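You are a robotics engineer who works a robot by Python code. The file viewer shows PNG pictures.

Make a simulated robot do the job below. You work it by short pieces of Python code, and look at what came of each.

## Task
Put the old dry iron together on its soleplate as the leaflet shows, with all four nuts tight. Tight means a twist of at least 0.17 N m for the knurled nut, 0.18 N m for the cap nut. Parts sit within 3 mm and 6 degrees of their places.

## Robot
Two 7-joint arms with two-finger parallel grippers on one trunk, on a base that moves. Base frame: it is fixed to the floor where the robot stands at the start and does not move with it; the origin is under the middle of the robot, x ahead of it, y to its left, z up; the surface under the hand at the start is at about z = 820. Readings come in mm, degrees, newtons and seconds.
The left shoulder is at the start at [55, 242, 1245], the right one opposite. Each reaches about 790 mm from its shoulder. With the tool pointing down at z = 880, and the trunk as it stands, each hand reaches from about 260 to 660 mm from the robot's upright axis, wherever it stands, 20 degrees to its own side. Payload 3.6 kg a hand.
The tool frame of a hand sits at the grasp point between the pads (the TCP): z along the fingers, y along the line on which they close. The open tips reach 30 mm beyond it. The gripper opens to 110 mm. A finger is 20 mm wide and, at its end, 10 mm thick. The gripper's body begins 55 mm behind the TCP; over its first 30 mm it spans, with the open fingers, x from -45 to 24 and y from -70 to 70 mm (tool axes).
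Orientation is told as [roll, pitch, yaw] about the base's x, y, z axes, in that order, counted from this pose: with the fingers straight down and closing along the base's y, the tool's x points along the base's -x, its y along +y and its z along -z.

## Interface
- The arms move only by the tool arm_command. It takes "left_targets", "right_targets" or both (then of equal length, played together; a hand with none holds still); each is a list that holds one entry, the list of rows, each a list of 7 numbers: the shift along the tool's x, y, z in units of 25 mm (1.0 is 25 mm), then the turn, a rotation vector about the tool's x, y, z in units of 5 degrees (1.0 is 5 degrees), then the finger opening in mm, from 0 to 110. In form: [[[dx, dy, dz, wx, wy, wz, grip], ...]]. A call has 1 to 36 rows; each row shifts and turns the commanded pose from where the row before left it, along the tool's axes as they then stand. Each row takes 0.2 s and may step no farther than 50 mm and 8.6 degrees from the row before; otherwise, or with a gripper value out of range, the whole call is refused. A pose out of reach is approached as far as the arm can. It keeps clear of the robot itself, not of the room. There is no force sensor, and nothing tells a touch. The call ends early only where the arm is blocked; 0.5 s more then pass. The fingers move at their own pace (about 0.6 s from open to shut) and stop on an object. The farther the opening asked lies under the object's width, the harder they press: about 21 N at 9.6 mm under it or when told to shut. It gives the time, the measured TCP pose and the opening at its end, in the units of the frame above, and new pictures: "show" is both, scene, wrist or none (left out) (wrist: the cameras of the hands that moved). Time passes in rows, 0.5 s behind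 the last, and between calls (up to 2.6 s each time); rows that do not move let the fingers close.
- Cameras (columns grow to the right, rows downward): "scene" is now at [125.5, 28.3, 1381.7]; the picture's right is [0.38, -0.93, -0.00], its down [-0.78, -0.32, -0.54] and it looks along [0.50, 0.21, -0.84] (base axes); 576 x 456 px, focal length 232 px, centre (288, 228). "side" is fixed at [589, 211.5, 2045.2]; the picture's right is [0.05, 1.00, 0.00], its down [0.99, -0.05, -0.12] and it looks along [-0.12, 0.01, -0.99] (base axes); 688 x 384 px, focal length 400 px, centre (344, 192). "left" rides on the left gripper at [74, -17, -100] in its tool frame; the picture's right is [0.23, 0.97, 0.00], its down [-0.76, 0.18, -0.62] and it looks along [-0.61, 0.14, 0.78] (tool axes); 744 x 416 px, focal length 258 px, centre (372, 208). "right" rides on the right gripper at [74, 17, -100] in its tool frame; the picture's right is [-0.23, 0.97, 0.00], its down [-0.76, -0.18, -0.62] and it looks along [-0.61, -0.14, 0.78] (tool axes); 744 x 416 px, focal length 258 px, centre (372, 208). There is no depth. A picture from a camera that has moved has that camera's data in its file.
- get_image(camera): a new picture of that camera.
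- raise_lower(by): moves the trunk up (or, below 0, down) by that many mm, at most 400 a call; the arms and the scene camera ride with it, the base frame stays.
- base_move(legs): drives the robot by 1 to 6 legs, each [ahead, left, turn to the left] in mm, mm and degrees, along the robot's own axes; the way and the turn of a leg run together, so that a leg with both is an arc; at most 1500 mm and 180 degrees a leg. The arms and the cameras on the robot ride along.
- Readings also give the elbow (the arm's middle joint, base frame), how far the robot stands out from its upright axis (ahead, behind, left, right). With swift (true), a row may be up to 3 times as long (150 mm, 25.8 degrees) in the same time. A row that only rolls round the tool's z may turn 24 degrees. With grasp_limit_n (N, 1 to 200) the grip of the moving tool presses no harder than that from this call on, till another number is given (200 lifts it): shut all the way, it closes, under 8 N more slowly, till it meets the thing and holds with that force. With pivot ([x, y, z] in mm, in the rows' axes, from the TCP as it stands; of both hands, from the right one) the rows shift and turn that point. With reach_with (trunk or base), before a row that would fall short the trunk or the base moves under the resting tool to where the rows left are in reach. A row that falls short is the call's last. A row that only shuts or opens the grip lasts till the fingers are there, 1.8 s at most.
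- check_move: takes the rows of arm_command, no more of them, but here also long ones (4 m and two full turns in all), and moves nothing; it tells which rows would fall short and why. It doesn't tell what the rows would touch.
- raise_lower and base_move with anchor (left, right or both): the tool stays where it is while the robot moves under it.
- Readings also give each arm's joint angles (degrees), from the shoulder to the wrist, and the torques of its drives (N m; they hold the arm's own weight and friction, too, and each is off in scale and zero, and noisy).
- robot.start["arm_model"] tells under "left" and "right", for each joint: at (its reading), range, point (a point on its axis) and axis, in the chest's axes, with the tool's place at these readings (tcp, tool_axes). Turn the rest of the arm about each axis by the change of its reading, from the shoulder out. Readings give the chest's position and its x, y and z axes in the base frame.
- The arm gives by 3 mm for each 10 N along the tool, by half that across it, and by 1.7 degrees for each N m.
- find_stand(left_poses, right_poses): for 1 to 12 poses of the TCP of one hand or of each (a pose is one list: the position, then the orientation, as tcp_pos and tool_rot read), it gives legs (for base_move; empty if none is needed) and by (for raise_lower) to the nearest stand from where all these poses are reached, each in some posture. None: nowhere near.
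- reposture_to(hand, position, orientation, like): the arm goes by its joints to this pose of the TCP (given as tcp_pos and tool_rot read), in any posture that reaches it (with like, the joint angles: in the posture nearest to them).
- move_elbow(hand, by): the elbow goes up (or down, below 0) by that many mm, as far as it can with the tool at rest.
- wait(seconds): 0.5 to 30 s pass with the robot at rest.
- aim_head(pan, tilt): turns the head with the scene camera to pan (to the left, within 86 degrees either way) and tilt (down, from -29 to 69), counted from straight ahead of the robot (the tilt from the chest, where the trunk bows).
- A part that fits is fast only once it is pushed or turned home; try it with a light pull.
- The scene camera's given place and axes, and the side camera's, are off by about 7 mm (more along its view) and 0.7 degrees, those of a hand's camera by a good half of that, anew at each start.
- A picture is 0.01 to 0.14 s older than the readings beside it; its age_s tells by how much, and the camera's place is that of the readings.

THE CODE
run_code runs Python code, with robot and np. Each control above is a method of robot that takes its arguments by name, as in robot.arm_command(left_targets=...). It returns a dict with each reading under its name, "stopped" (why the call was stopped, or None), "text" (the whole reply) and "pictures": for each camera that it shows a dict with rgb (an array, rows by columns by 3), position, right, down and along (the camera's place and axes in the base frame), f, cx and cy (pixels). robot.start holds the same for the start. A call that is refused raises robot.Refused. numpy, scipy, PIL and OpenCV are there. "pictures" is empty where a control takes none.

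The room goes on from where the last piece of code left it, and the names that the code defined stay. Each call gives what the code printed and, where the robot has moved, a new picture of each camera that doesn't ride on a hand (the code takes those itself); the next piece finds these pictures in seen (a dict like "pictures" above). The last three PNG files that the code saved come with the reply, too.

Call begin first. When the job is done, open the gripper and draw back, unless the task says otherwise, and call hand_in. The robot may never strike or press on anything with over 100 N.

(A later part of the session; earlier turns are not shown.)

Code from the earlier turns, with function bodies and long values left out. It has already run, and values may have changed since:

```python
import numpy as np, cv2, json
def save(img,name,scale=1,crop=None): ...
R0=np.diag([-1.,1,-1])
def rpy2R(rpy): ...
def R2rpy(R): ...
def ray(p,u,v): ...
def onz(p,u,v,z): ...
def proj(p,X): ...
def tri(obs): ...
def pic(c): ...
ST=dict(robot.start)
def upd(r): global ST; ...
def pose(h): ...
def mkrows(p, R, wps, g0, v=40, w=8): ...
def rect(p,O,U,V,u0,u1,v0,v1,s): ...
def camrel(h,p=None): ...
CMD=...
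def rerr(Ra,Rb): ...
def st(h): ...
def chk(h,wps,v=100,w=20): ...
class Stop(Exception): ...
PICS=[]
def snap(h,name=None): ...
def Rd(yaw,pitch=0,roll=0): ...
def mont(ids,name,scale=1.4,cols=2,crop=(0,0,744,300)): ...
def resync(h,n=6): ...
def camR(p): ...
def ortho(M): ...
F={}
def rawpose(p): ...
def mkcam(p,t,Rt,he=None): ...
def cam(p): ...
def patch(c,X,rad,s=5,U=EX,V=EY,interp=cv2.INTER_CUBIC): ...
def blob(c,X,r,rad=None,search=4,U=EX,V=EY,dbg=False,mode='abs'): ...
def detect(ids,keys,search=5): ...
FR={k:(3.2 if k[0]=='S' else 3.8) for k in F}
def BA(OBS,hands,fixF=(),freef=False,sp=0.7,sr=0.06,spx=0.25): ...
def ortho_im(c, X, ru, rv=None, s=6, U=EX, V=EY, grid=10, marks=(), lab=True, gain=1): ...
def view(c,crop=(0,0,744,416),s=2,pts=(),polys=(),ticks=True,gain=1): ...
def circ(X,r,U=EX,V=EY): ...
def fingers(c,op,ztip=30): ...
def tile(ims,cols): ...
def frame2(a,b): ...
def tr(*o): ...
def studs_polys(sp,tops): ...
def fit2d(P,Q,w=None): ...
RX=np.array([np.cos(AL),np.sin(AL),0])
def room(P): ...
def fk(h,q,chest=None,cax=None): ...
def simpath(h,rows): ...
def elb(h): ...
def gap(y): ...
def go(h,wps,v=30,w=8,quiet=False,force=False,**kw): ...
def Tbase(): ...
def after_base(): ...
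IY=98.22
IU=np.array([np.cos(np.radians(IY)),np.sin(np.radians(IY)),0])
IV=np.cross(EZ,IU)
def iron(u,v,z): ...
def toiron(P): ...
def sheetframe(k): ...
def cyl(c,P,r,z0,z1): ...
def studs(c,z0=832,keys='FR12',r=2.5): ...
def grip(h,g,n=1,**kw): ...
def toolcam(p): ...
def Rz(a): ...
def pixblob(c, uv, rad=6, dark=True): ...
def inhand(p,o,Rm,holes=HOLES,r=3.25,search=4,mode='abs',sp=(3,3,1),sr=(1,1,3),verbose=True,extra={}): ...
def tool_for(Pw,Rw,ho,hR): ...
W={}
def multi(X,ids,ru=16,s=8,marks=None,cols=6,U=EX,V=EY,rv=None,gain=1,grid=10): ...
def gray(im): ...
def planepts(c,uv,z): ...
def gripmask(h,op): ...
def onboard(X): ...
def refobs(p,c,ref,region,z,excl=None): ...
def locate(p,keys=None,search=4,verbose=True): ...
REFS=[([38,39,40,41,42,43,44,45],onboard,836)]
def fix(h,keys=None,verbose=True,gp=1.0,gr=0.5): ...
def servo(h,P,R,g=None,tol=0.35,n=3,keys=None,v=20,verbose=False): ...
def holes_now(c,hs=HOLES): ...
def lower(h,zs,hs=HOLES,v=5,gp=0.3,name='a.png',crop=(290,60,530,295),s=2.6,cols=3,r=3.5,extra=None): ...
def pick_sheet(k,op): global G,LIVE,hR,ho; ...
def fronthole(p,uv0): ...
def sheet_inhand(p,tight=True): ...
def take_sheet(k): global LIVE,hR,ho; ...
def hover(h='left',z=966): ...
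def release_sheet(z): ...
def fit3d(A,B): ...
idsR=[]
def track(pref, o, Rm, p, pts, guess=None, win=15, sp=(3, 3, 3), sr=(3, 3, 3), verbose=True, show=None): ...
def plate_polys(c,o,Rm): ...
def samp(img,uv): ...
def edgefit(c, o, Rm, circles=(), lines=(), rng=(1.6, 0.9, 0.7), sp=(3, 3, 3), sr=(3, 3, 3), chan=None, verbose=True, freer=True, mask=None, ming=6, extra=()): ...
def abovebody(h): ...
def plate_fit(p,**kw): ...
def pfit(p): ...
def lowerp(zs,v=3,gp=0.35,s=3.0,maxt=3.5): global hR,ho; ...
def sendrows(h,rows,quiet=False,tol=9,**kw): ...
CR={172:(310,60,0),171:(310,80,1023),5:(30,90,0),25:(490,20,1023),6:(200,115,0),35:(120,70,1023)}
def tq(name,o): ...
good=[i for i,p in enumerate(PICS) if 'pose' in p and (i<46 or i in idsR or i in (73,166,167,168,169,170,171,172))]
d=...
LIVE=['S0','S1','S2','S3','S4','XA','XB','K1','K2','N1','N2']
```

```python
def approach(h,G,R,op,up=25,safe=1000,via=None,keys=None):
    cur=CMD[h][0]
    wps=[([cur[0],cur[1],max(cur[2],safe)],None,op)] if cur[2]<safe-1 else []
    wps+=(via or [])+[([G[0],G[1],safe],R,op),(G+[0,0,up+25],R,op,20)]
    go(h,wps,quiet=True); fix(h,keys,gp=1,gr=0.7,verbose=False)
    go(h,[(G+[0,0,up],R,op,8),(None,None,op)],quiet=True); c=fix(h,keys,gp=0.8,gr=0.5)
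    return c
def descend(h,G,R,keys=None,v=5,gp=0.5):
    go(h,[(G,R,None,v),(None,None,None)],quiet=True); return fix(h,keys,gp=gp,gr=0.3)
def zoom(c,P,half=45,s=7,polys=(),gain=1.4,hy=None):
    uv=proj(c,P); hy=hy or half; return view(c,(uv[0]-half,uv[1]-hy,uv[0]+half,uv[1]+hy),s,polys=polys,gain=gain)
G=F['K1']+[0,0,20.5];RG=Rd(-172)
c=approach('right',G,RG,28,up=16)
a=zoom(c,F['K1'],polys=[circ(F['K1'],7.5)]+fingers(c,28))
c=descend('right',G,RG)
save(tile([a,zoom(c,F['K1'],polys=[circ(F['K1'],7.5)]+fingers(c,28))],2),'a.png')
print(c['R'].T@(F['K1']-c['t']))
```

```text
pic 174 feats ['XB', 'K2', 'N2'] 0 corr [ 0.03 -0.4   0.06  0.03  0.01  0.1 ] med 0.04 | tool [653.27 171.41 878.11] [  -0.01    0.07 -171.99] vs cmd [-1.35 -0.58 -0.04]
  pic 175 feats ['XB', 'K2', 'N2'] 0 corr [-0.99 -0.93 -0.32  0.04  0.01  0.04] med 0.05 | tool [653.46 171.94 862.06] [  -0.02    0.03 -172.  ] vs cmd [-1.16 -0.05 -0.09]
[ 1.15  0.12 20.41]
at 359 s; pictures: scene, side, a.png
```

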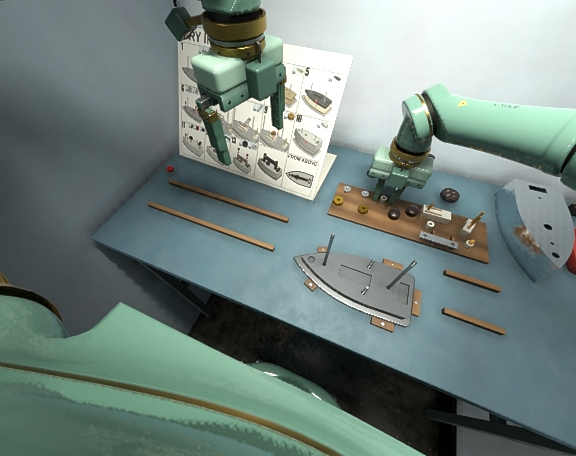

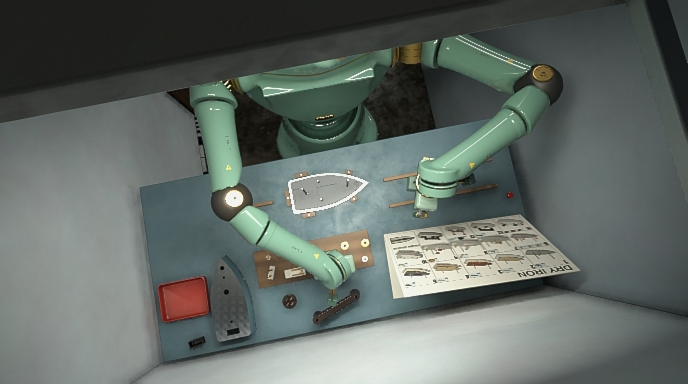

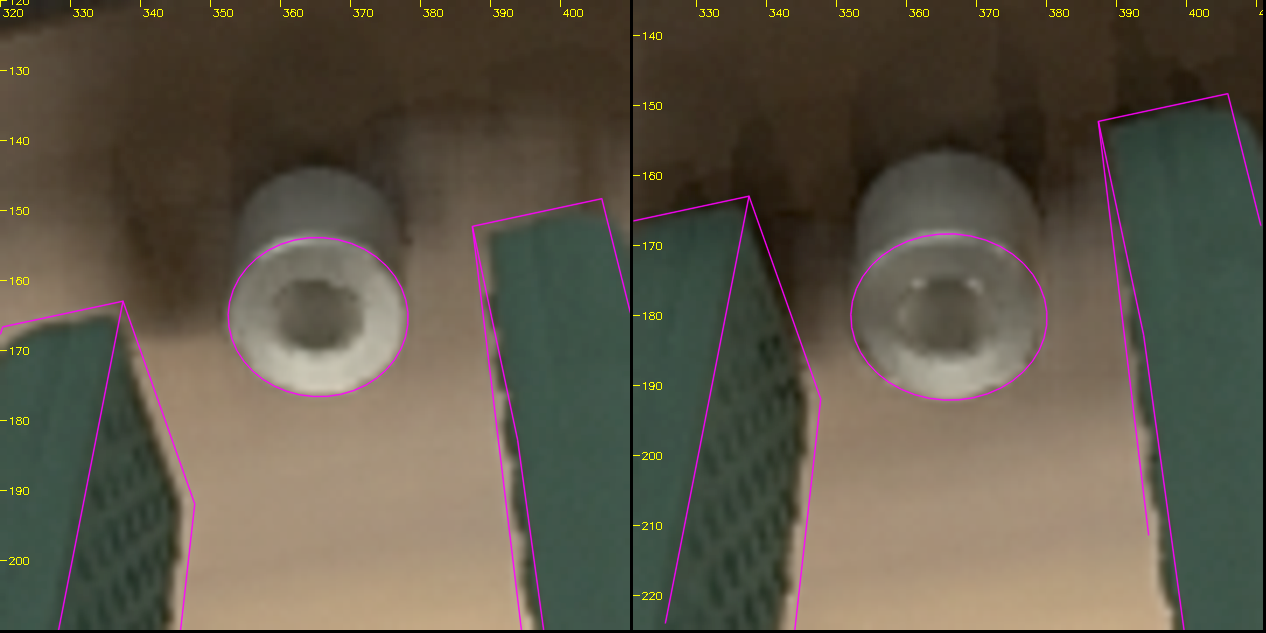

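```python
REFS_OLD=REFS; REFS=[]
def ringfit(p,o,circles,z_sp=0.05,Rm=None,**kw):
    return edgefit(toolcam(p),o,R0.copy() if Rm is None else Rm,circles,sp=(3,3,z_sp),sr=(0.01,0.01,0.01),**kw)[0]
ho=c['R'].T@(F['K1']-c['t']);hR=c['R'].T@Rz(-172)
grip('right',19);grip('right',5,2);LIVE.remove('K1')
go('right',[(G+[0,0,25],None,None,6),(G+[0,0,80],None,None,20)],quiet=True)
p=snap('right');ho=ringfit(p,ho,[((0,0,0),3.3,1),((0,0,0),7.5,-1,-40,40),((0,0,0),7.5,0,140,220)],Rm=hR)
a=zoom(toolcam(p),ho,polys=[circ(ho,7.5),circ(ho,3.3)])
def carry(h,P,R,safe=1005,v=25):
    cur=CMD[h][0]
    go(h,[([cur[0],cur[1],safe],None,None,v),([P[0],P[1],safe],R,None,v),(P,R,None,15),(None,None,None)],quiet=True)
    return fix(h,gp=1,gr=0.7)
def held(c,o=None): return toiron(c['t']+c['R']@(ho if o is None else o))
def put(h,u,v,z,yaw=None,sp=3,gp=0.4,Rw=None):
    P1,R1=tool_for(iron(u,v,z),Rz(IY if yaw is None else yaw) if Rw is None else Rw,ho,hR)
    go(h,[(P1,R1,None,sp),(None,None,None)],quiet=True); c=fix(h,gp=0,gr=0.3,verbose=False)
    e=c['t']-CMD[h][0]
    if e[2]<1.8: CMD[h][0]=CMD[h][0]+gp*e
    print('  put',z,c['id'],'part at',held(c),'e',e,'open',ST[h+'_opening'],'tau',np.array(ST[h+'_joint torques'])[[0,2,3]]); return c
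P1,R1=tool_for(iron(0,28,915),Rz(IY),ho,hR)
c=carry('right',P1,R1); print(held(c))
c=put('right',0,28,900,sp=5,gp=0.7);c=put('right',0,28,892,gp=0.5)
T=lambda c,q:c['t']+c['R']@(ho+hR@np.array(q,float))
save(tile([a,zoom(c,T(c,(0,0,0)),polys=[circ(T(c,(0,0,0)),7.5),circ(T(c,(0,0,-13)),7.5)]+[(q,(0,255,0)) for q in studs(c,845,'1')])],2),'a.png')
```

```text
grip 19 -> 19.1
   grip 5 -> 13.8
   edgefit o [ 0.75  0.13 20.41] rpy [ 0.02 -0.03 -0.  ] dr [ 0.26 -0.01 -0.64] n 55 / 64 med 0.22499999999999998
  pic 177 feats ['S0', 'S4', 'XA', 'N1', 'N2'] 0 corr [ 0.23  0.32  0.67  0.08 -0.02 -0.04] med 0.07 | tool [405.73 136.38 935.39] [ 0.44  0.02 98.13] vs cmd [ 0.58  1.26 -0.02]
[  1.17  27.41 914.99]
  put 900 178 part at [ -0.19  27.51 900.37] e [ 0.5  -0.16  0.38] open 13.8 tau [13.06  7.15 -0.18]
  put 892 179 part at [  0.13  28.18 892.  ] e [-0.18  0.06 -0.  ] open 13.8 tau [12.84  7.05 -0.17]
at 369 s; pictures: scene, side, a.png
```

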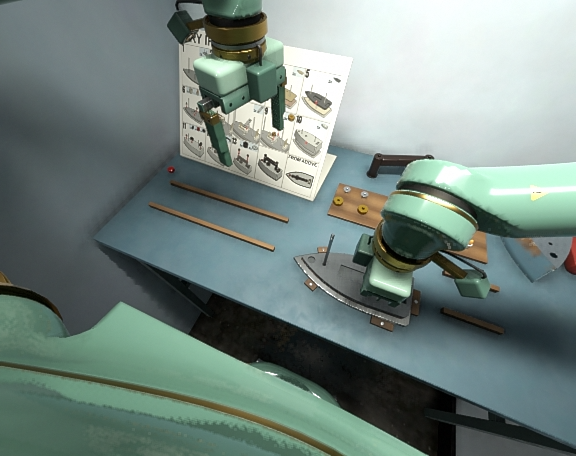

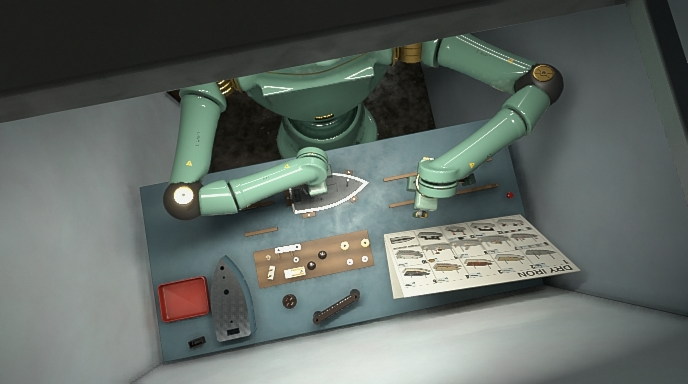

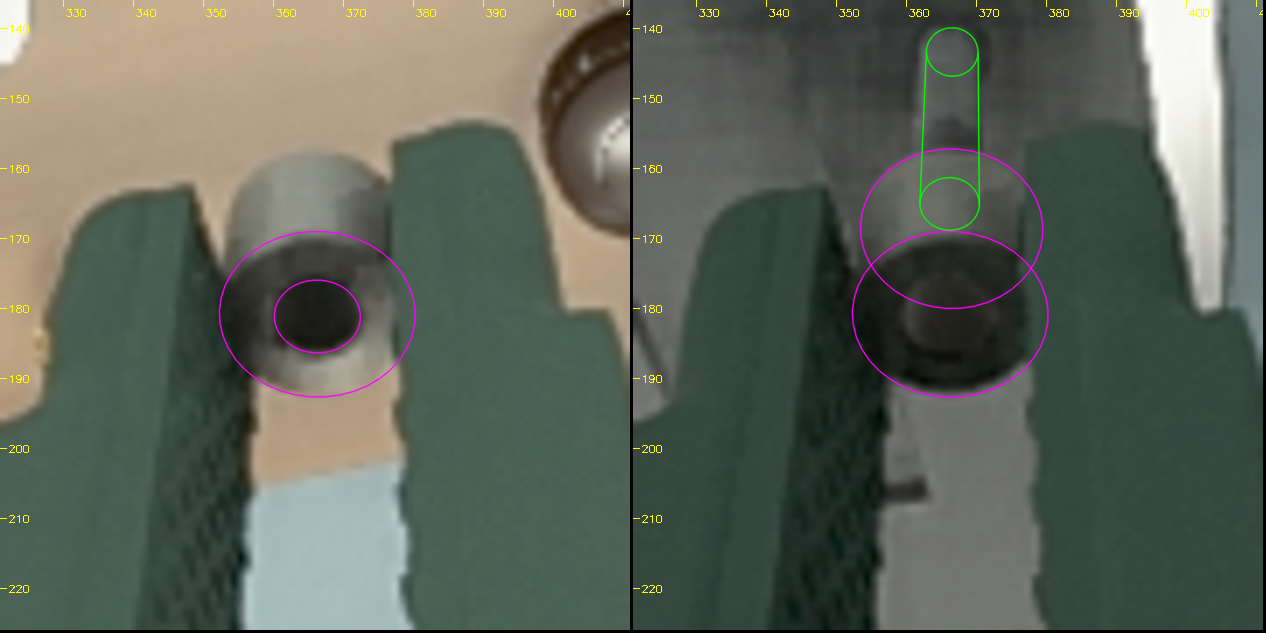

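```python
def down(h,u,v,zs,polys=None,half=45,s=5,cols=4,name='a.png',stall=1.8,**kw):
    ims=[]
    for z in zs:
        c=put(h,u,v,z,**kw)
        ims.append(zoom(c,T(c,(0,0,0)),half,s,polys=polys(c) if polys else [],gain=1.7))
        if held(c)[2]-z>stall: print('  STALL');break
    save(tile(ims,min(cols,len(ims))),name); return c
ringp=lambda c:[circ(T(c,(0,0,0)),7),circ(T(c,(0,0,-13)),7)]
c=down('right',0,28,[884,876,866,860,857.5,856],ringp,gp=0.25,cols=3)
```

```text
put 884 180 part at [ -0.05  28.33 883.76] e [-0.28 -0.14 -0.24] open 13.8 tau [13.05  7.16 -0.21]
  put 876 181 part at [ -0.14  27.81 875.91] e [ 0.21 -0.16 -0.09] open 13.8 tau [13.3   7.13  0.13]
  put 866 182 part at [ -0.67  27.92 865.61] e [ 0.12 -0.5  -0.4 ] open 13.8 tau [12.94  7.08 -0.17]
  put 860 183 part at [ -0.08  27.97 859.81] e [ 0.1  -0.09 -0.19] open 13.8 tau [12.95  7.39  0.06]
  put 857.5 184 part at [ -0.1   28.34 858.39] e [-0.33 -0.18  0.89] open 13.8 tau [12.57  6.14  0.37]
  put 856 185 part at [ -0.08  28.36 858.43] e [-0.36 -0.16  2.44] open 13.8 tau [11.18  5.12 -0.36]
  STALL
at 374 s; pictures: scene, side, a.png
```

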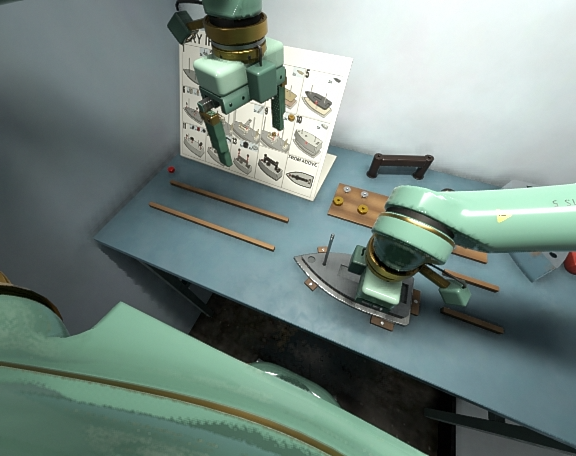

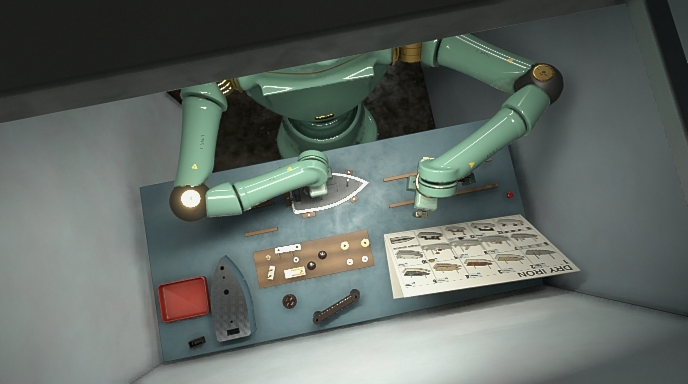

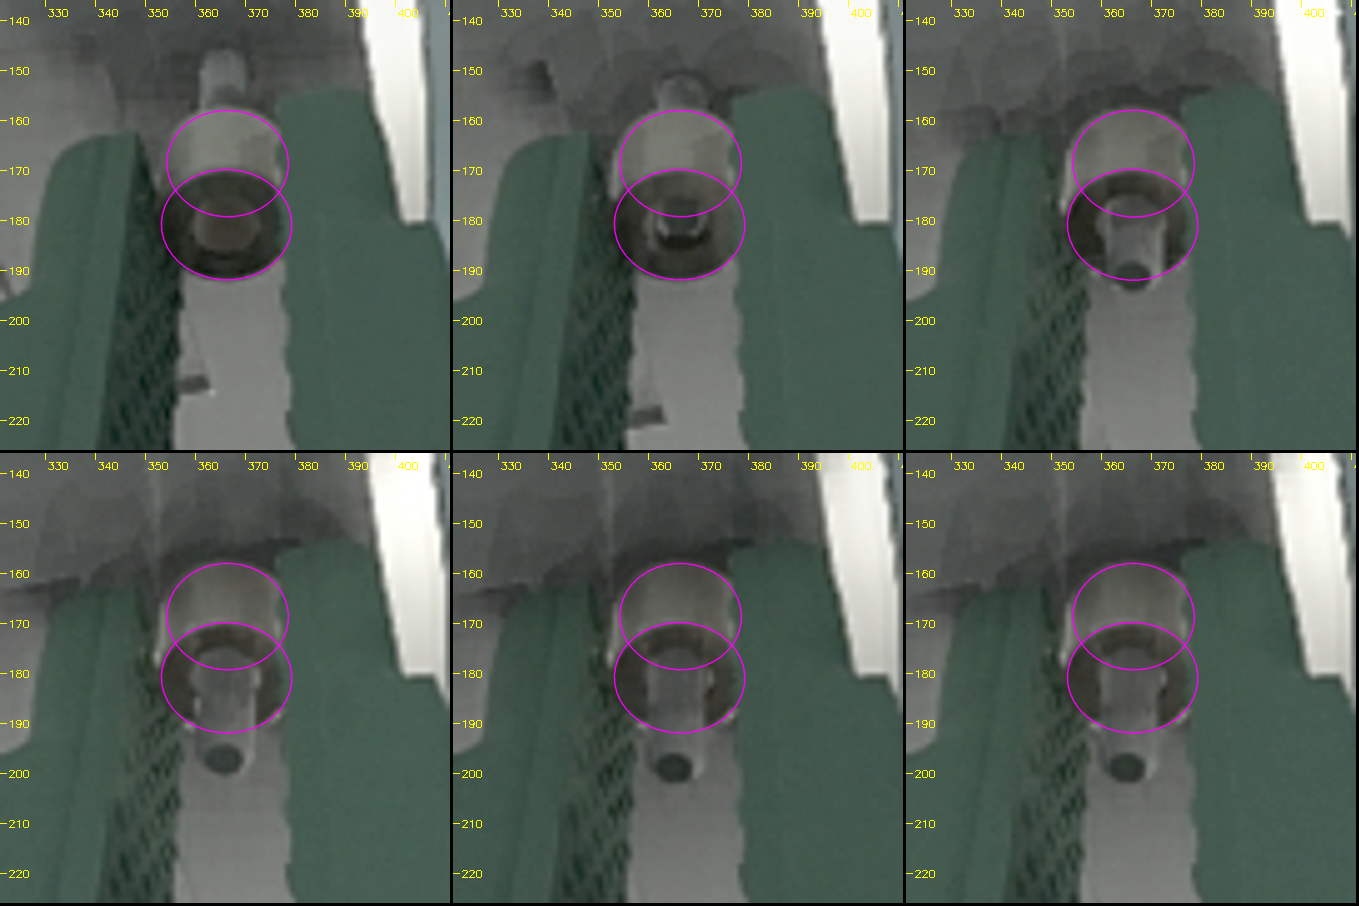

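```python
def release(h,op,unload=1.5,up=45):
    t,R=CMD[h]
    go(h,[(t+[0,0,unload],None,None)],quiet=True); grip(h,op,2)
    go(h,[(t+[0,0,up*0.4],None,op,6),(t+[0,0,up],None,op,12),(None,None,op)],quiet=True)
    return fix(h,gp=0.5,verbose=False)
c=release('right',26); a=zoom(c,iron(0,28,858))
G=F['K2']+[0,0,20.7]+RX*1.5;RG=Rd(-172)
c=approach('right',G,RG,25,up=16)
b=zoom(c,F['K2'],polys=[circ(F['K2'],7)]+fingers(c,25))
c=descend('right',G,RG)
save(tile([a,b,zoom(c,F['K2'],polys=[circ(F['K2'],7)]+fingers(c,25))],3),'a.png')
ho=c['R'].T@(F['K2']-c['t']);hR=c['R'].T@Rz(-172);print(ho)
```

```text
grip 26 -> 26.1
  pic 188 feats ['XA', 'XB', 'N1', 'N2'] 0 corr [ 0.1   0.31 -0.41  0.03 -0.   -0.03] med 0.25 | tool [635.85  59.65 878.09] [  -0.16    0.19 -171.86] vs cmd [ 0.71  1.85 -0.05]
  pic 189 feats ['XA', 'XB', 'N1', 'N2'] 0 corr [-0.72 -0.04 -0.46  0.12 -0.    0.04] med 0.08 | tool [635.52  57.21 861.94] [  -0.14   -0.3  -171.91] vs cmd [ 0.37 -0.58 -0.19]
[-1.68 -0.58 20.52]
at 384 s; pictures: scene, side, a.png
```

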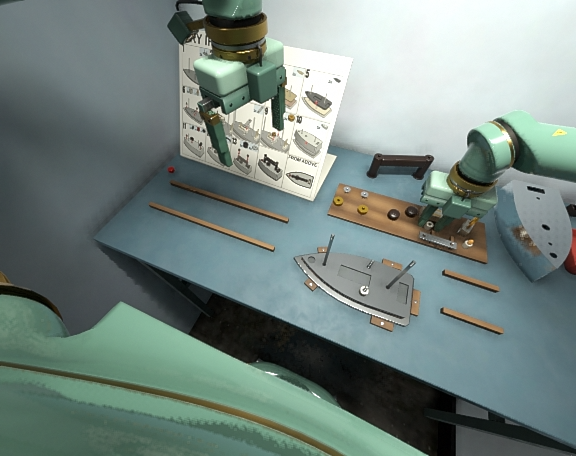

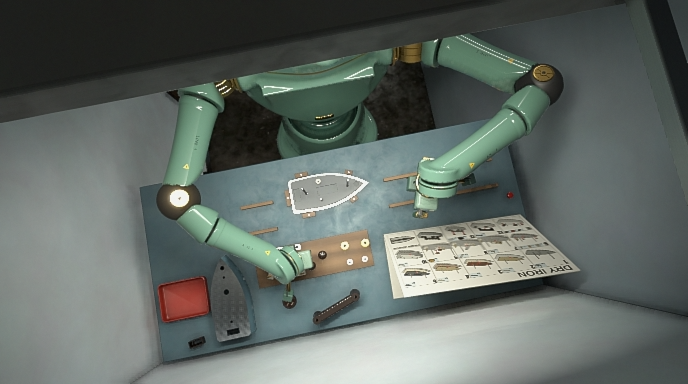

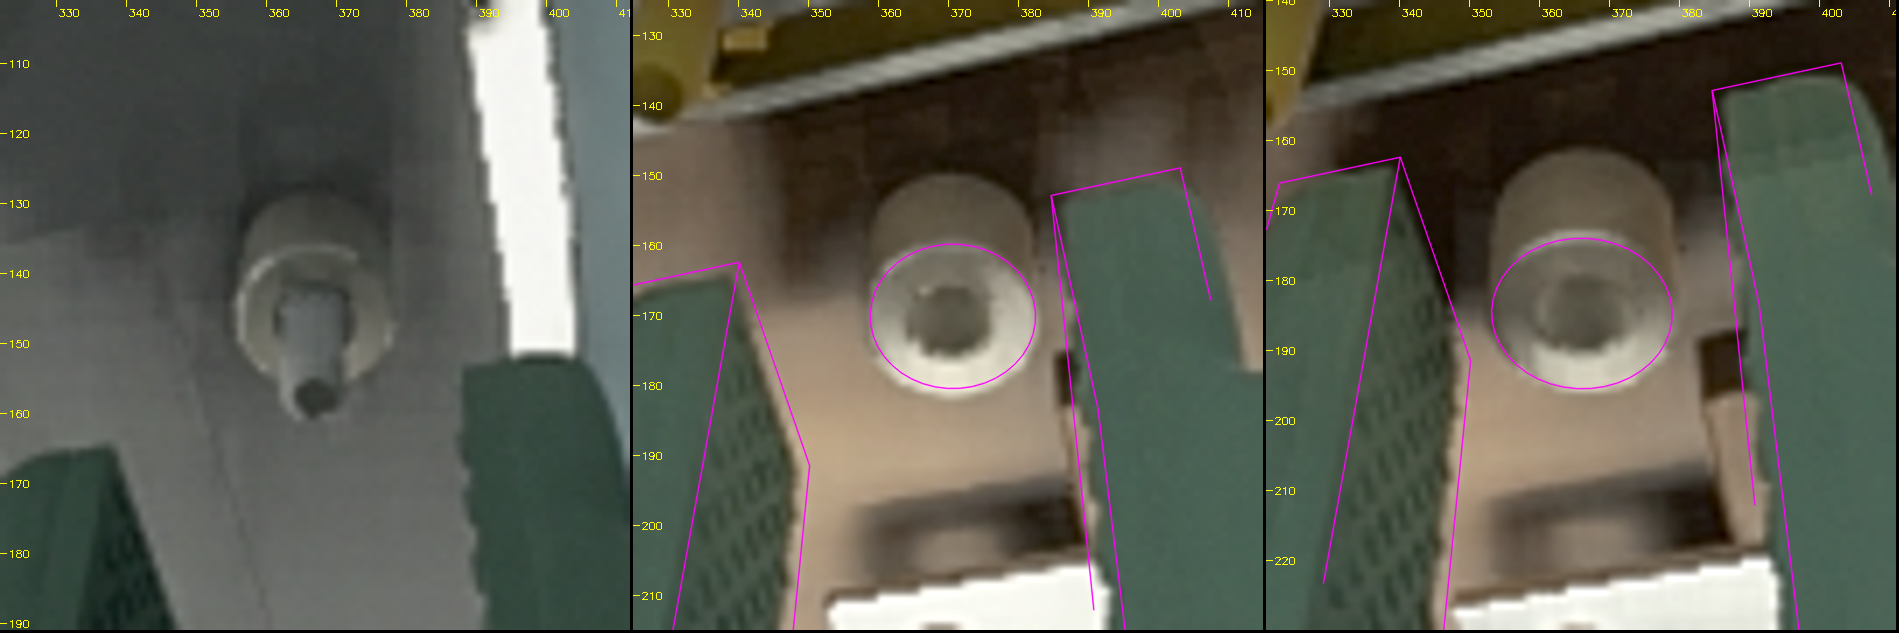

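```python
grip('right',19);grip('right',5,2);LIVE.remove('K2')
go('right',[(G+[0,0,25],None,None,6),(G+[0,0,80],None,None,20)],quiet=True)
ho[1]=0.1
p=snap('right');ho=ringfit(p,ho,[((0,0,0),3.4,1),((0,0,-13),7.1,0,150,210)],Rm=hR)
a=zoom(toolcam(p),ho,polys=[circ(ho,7),circ(ho,3.3),circ(ho+[0,0,13],7)])
P1,R1=tool_for(iron(0,-28,915),Rz(IY),ho,hR)
c=carry('right',P1,R1); print(held(c))
c=put('right',0,-28,900,sp=5,gp=0.7);c=put('right',0,-28,892,gp=0.5)
save(tile([a,zoom(c,T(c,(0,0,0)),polys=ringp(c)+[(q,(0,255,0)) for q in studs(c,845,'2')],gain=1.8)],2),'a.png')
```

```text
grip 19 -> 19.2
   grip 5 -> 13.0
   edgefit o [-1.98 -0.27 20.52] rpy [ 0.14  0.3  -0.09] dr [0.39 0.28] n 42 / 44 med 0.159
  pic 191 feats ['S0', 'S2', 'S4', 'XA', 'N1', 'N2'] 0 corr [-0.15  0.32 -0.39  0.05 -0.    0.01] med 0.07 | tool [462.44 141.85 935.31] [-0.32  0.03 98.37] vs cmd [ 1.89  1.61 -0.2 ]
[  1.21 -30.17 914.79]
  put 900 192 part at [ -0.36 -27.73 899.12] e [-0.21 -0.41 -0.88] open 13.0 tau [13.96  7.47 -0.53]
  put 892 193 part at [ -0.64 -28.42 892.36] e [ 0.5  -0.6   0.36] open 13.0 tau [13.83  7.43 -0.42]
at 394 s; pictures: scene, side, a.png
```

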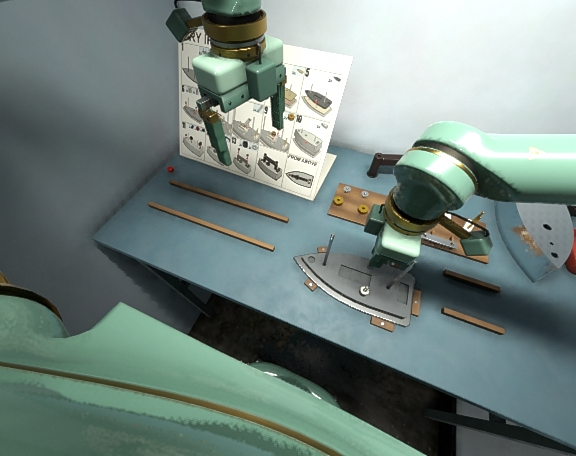

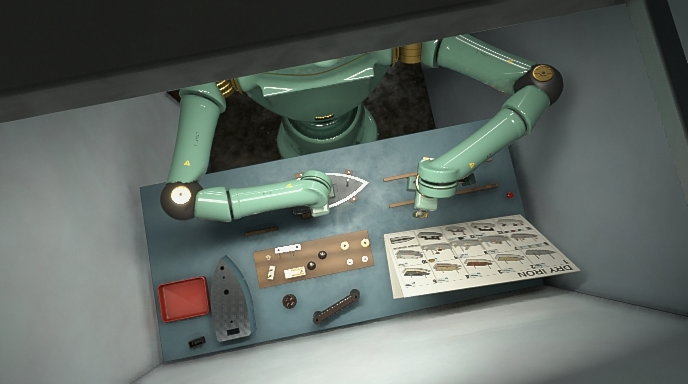

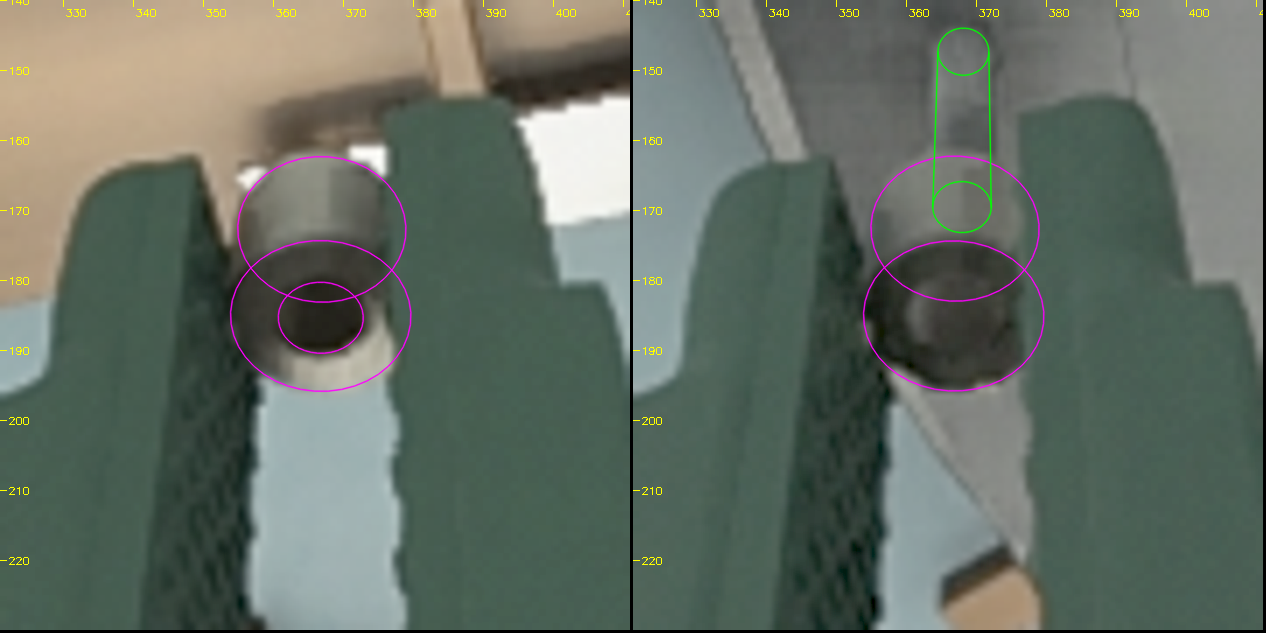

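```python
c=down('right',0,-28,[884,876,866,860,857],ringp,gp=0.25,cols=3)
```

```text
put 884 194 part at [ -0.51 -27.5  884.3 ] e [-0.43 -0.6   0.3 ] open 13.0 tau [13.75  7.3  -0.86]
  put 876 195 part at [ -0.59 -27.71 875.24] e [-0.22 -0.66 -0.77] open 13.0 tau [13.89  6.98 -0.36]
  put 866 196 part at [ -0.44 -27.88 865.28] e [-0.05 -0.44 -0.72] open 13.0 tau [14.16  7.6  -0.32]
  put 860 197 part at [  0.26 -27.94 859.67] e [-0.1   0.26 -0.32] open 13.0 tau [13.97  7.59 -0.51]
  put 857 198 part at [  0.2  -27.64 858.72] e [-0.44  0.11  1.72] open 13.0 tau [12.92  6.38 -0.16]
at 398 s; pictures: scene, side, a.png
```

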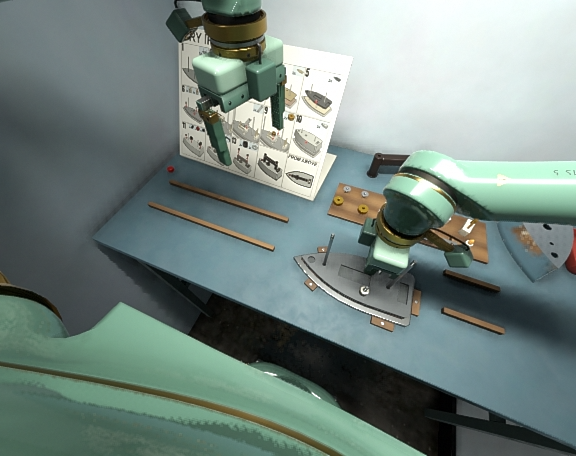

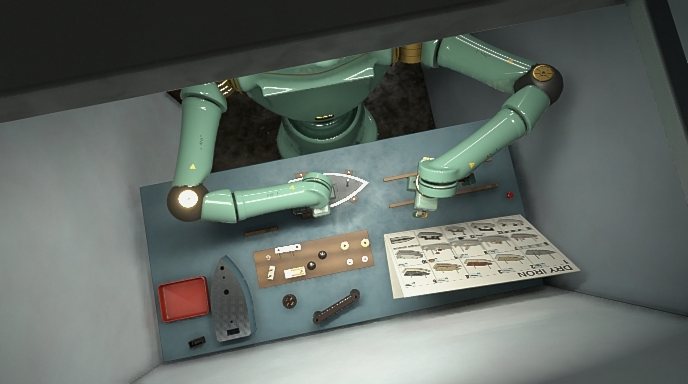

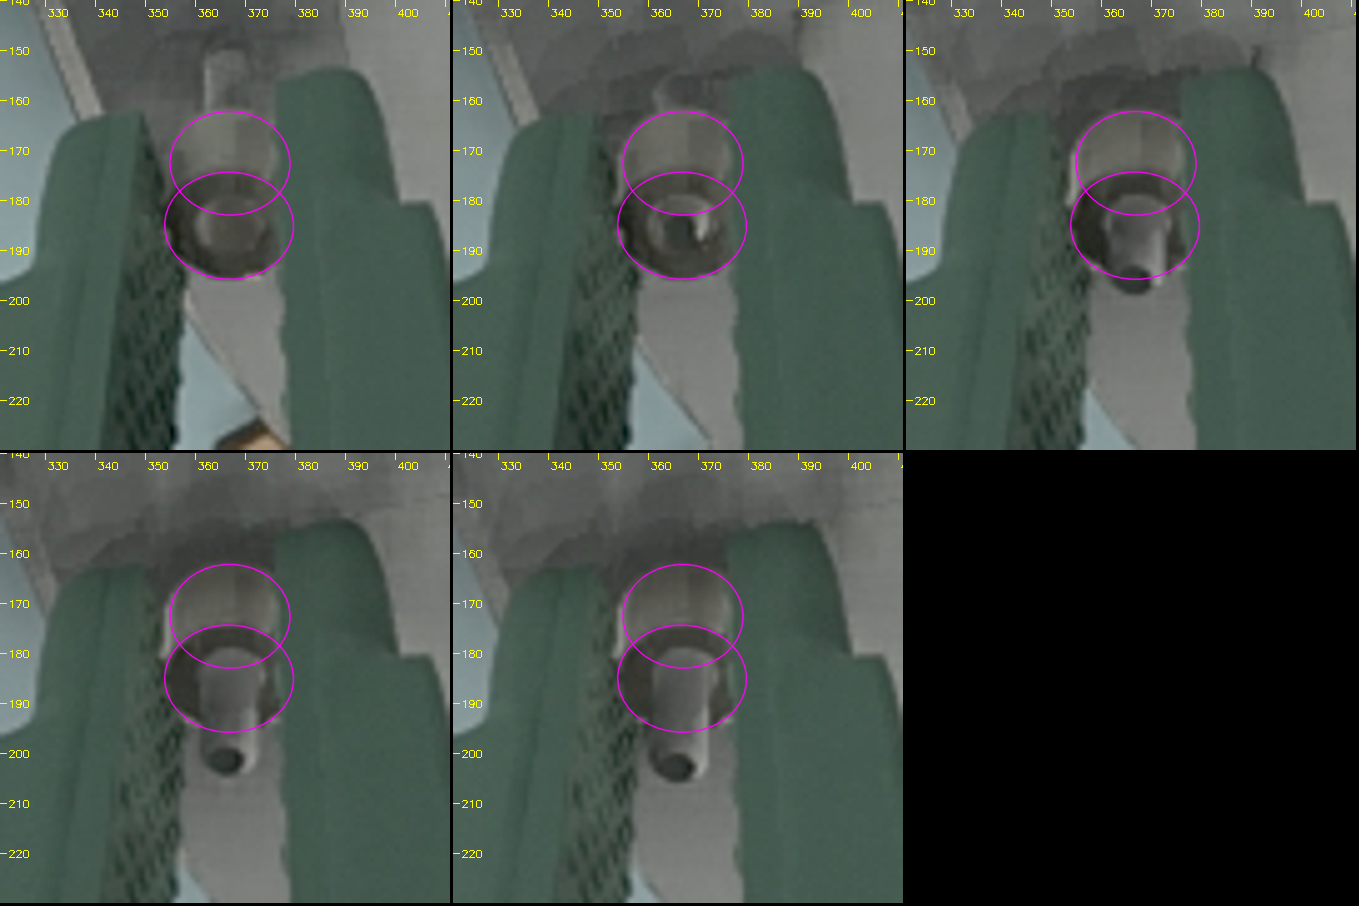

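```python
c=release('right',26); a=zoom(c,iron(0,-28,858))
LP_=W['L'].copy();RG=Rd(-172,8)
G=LP_+[0,0,-7]-RG[:,2]*30
c=approach('right',G,RG,24,up=24)
lampp=lambda c,P:[circ(P,6.5),circ(P-[0,0,14],6.5)]
b=zoom(c,LP_,polys=lampp(c,LP_)+fingers(c,24))
c=descend('right',G,RG)
save(tile([a,b,zoom(c,LP_,polys=lampp(c,LP_)+fingers(c,24))],3),'a.png')
ho=c['R'].T@(LP_-c['t']);hR=c['R'].T@Rz(-172);print(ho)
```

```text
grip 26 -> 25.9
  pic 201 feats ['XA', 'N1'] 0 corr [ 0.7  -0.27  1.44  0.05 -0.    0.02] med 0.13 | tool [619.24 -25.37 889.44] [   0.41    7.84 -172.14] vs cmd [-0.31  0.11  0.52]
  pic 202 feats ['XA', 'N1'] 0 corr [-0.47 -0.23  0.18  0.02  0.    0.05] med 0.08 | tool [619.38 -26.74 864.64] [  -0.13    8.08 -172.17] vs cmd [-0.17 -1.25 -0.29]
[ 1.31 -1.18 22.84]
at 408 s; pictures: scene, side, a.png
```

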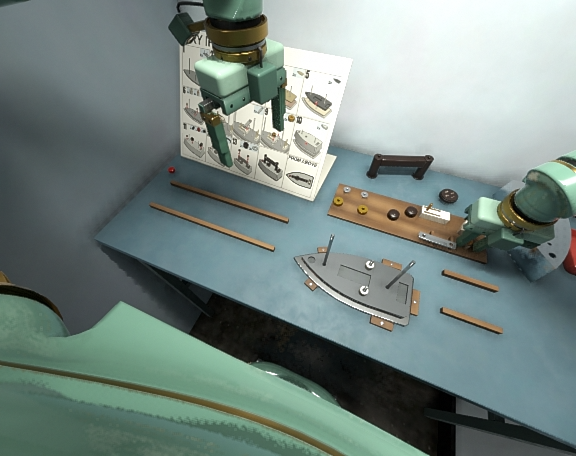

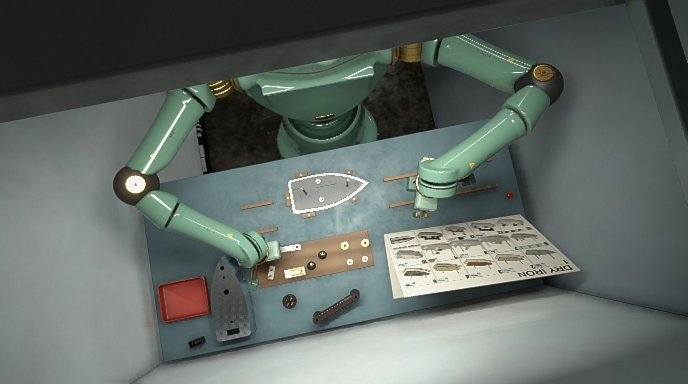

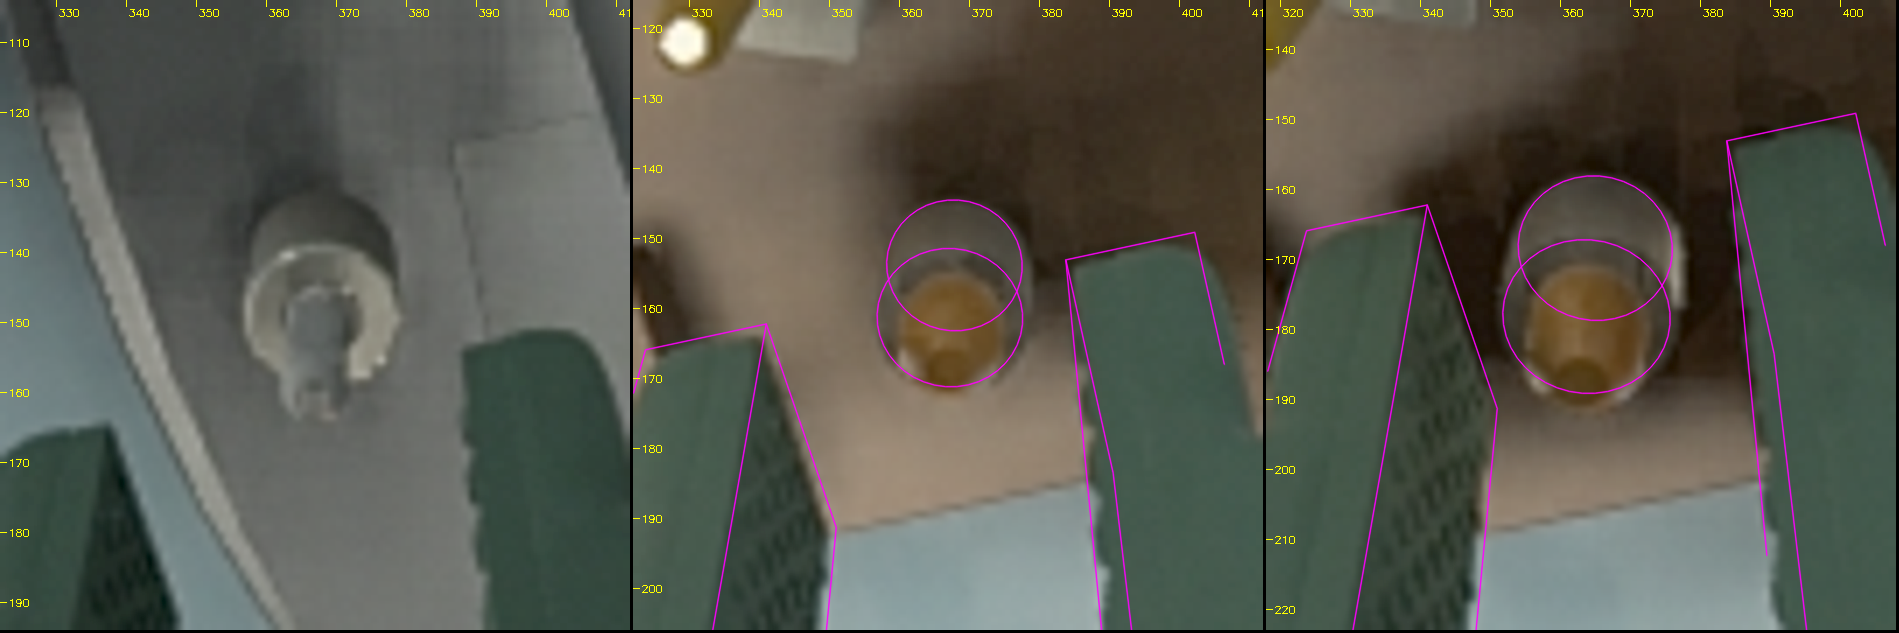

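```python
t,R=CMD['right'];go('right',[(t+R@np.array([0,-0.6,0]),None,None)],quiet=True)
grip('right',18);grip('right',6,2)
go('right',[(G+[0,0,25],None,None,6),(G+[0,0,110],None,None,20)],quiet=True)
ho[1]=0
p=snap('right');ho=ringfit(p,ho,[((0,0,-14),6.7,0,130,230),((0,0,0),6.7,0,140,220),((0,0,0),6.7,0,-40,40)],Rm=hR)
c=toolcam(p);U_,V_=hR[:,0],hR[:,1]
a=zoom(c,ho,30,14,polys=[circ(ho,6.7,U_,V_),circ(ho+hR@[0,0,-14],6.7,U_,V_)],gain=1.6)
save(tile([a,zoom(c,ho,30,14,gain=1.6)],2),'a.png')
PK=[]
for i in (166,167,168,177,191):
    c=cam(i); o,_=edgefit(c,iron(110.4,0,845),Rz(IY),[((0,0,0),7.4,1,-70,70)],sp=(2,2,0.01),sr=(0.01,)*3,ming=4,verbose=False); print(i,toiron(o))
save(tile([ortho_im(cam(i),iron(110.4,0,845),14,14,14,IU,IV,gain=1.6,grid=5,marks=[(iron(110.4,0,845),7.4)]) for i in (166,168,177,191)],4),'b.png')
```

```text
grip 18 -> 18.6
   grip 6 -> 12.9
   edgefit o [ 0.51 -0.16 22.84] rpy [ 0.1  -8.08  0.15] dr [0.08 0.25 0.08] n 57 / 60 med 0.11399999999999999
166 [111.33  -0.35 845.  ]
167 [110.65  -0.27 845.  ]
168 [110.29   0.07 845.  ]
177 [111.93  -0.18 845.  ]
191 [115.12   1.36 845.  ]
at 413 s; pictures: scene, side, a.png, b.png
```

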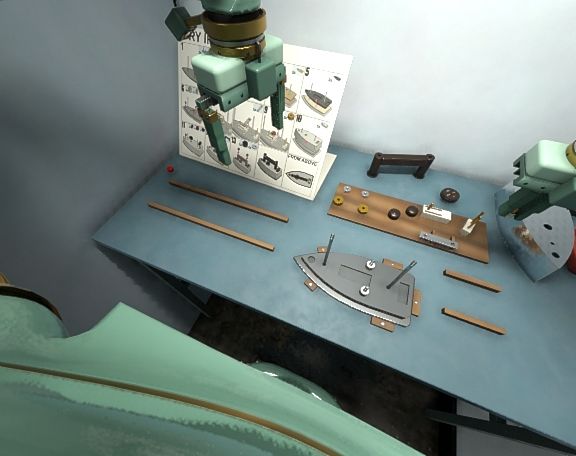

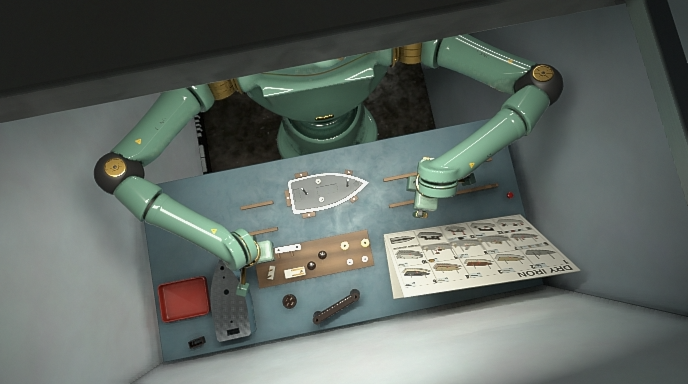

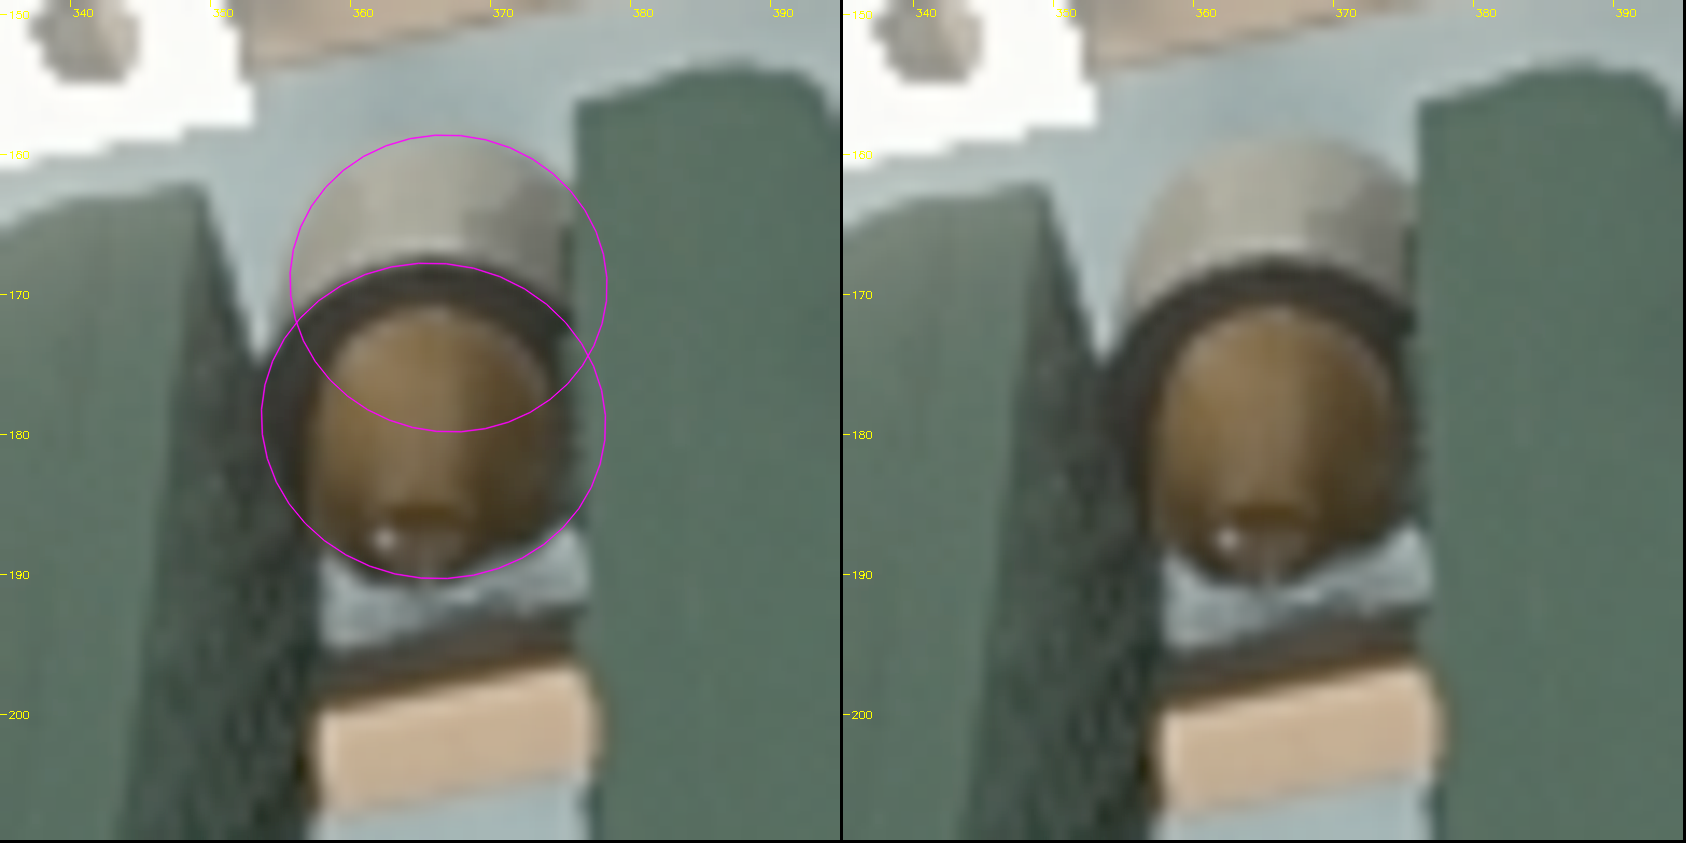

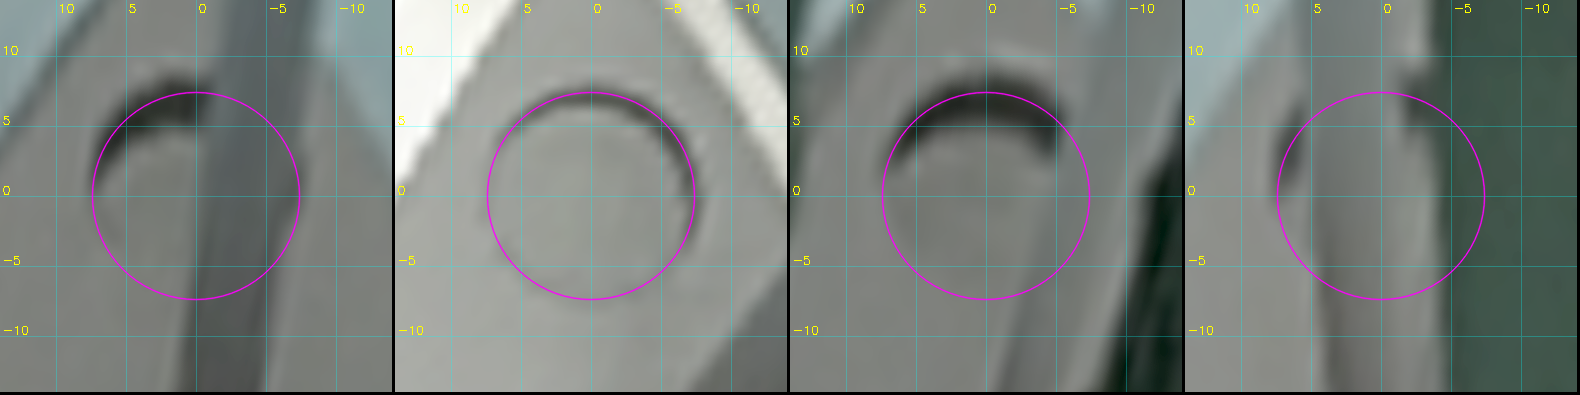

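```python
go('left',[([500,480,1050],None,110)]);print(elb('left'))
P1,R1=tool_for(iron(110.4,-0.1,890),Rz(IY),ho,hR)
c=carry('right',P1,R1); print(held(c))
c=put('right',110.4,-0.1,875,sp=5,gp=0.7);c=put('right',110.4,-0.1,866,gp=0.5);c=put('right',110.4,-0.1,862.5,gp=0.4)
lp=lambda c:[circ(T(c,(0,0,0)),6.7),circ(T(c,(0,0,-14)),6.7),(circ(iron(110.4,-0.1,845.6),7.5),(0,255,0))]
save(tile([zoom(c,T(c,(0,0,0)),40,9,polys=lp(c),gain=1.8),zoom(c,T(c,(0,0,0)),40,9,gain=1.8)],2),'a.png')
```

```text
left t414.0 pos [ 500.7  481.6 1050. ] rot [  0.    0.1 -99.9] open 110.3 | err [0.7 1.6 0. ] [-0.08  0.12  0.  ] | q [ 125   54 -102  104  143 -115  -21] 
   elbow gap 92 pred 96
[ 354.08  608.32 1217.7 ]
  pic 204 feats ['S2', 'S3', 'N1', 'N2'] 0 corr [ 0.89 -0.77  0.65 -0.01 -0.03 -0.  ] med 0.07 | tool [416.29 250.96 912.23] [-0.13  7.66 98.12] vs cmd [-0.14 -0.32 -0.31]
[110.27   0.08 889.66]
  put 875 205 part at [111.1   -1.72 875.58] e [1.42 0.94 0.57] open 12.9 tau [13.7   7.68 -0.9 ]
  put 866 206 part at [109.95   0.46 866.06] e [-0.58 -0.5   0.05] open 12.9 tau [13.86  7.62 -0.57]
  put 862.5 207 part at [109.83   0.53 863.01] e [-0.63 -0.64  0.51] open 12.9 tau [13.49  7.7  -0.91]
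at 422 s; pictures: scene, side, a.png
```

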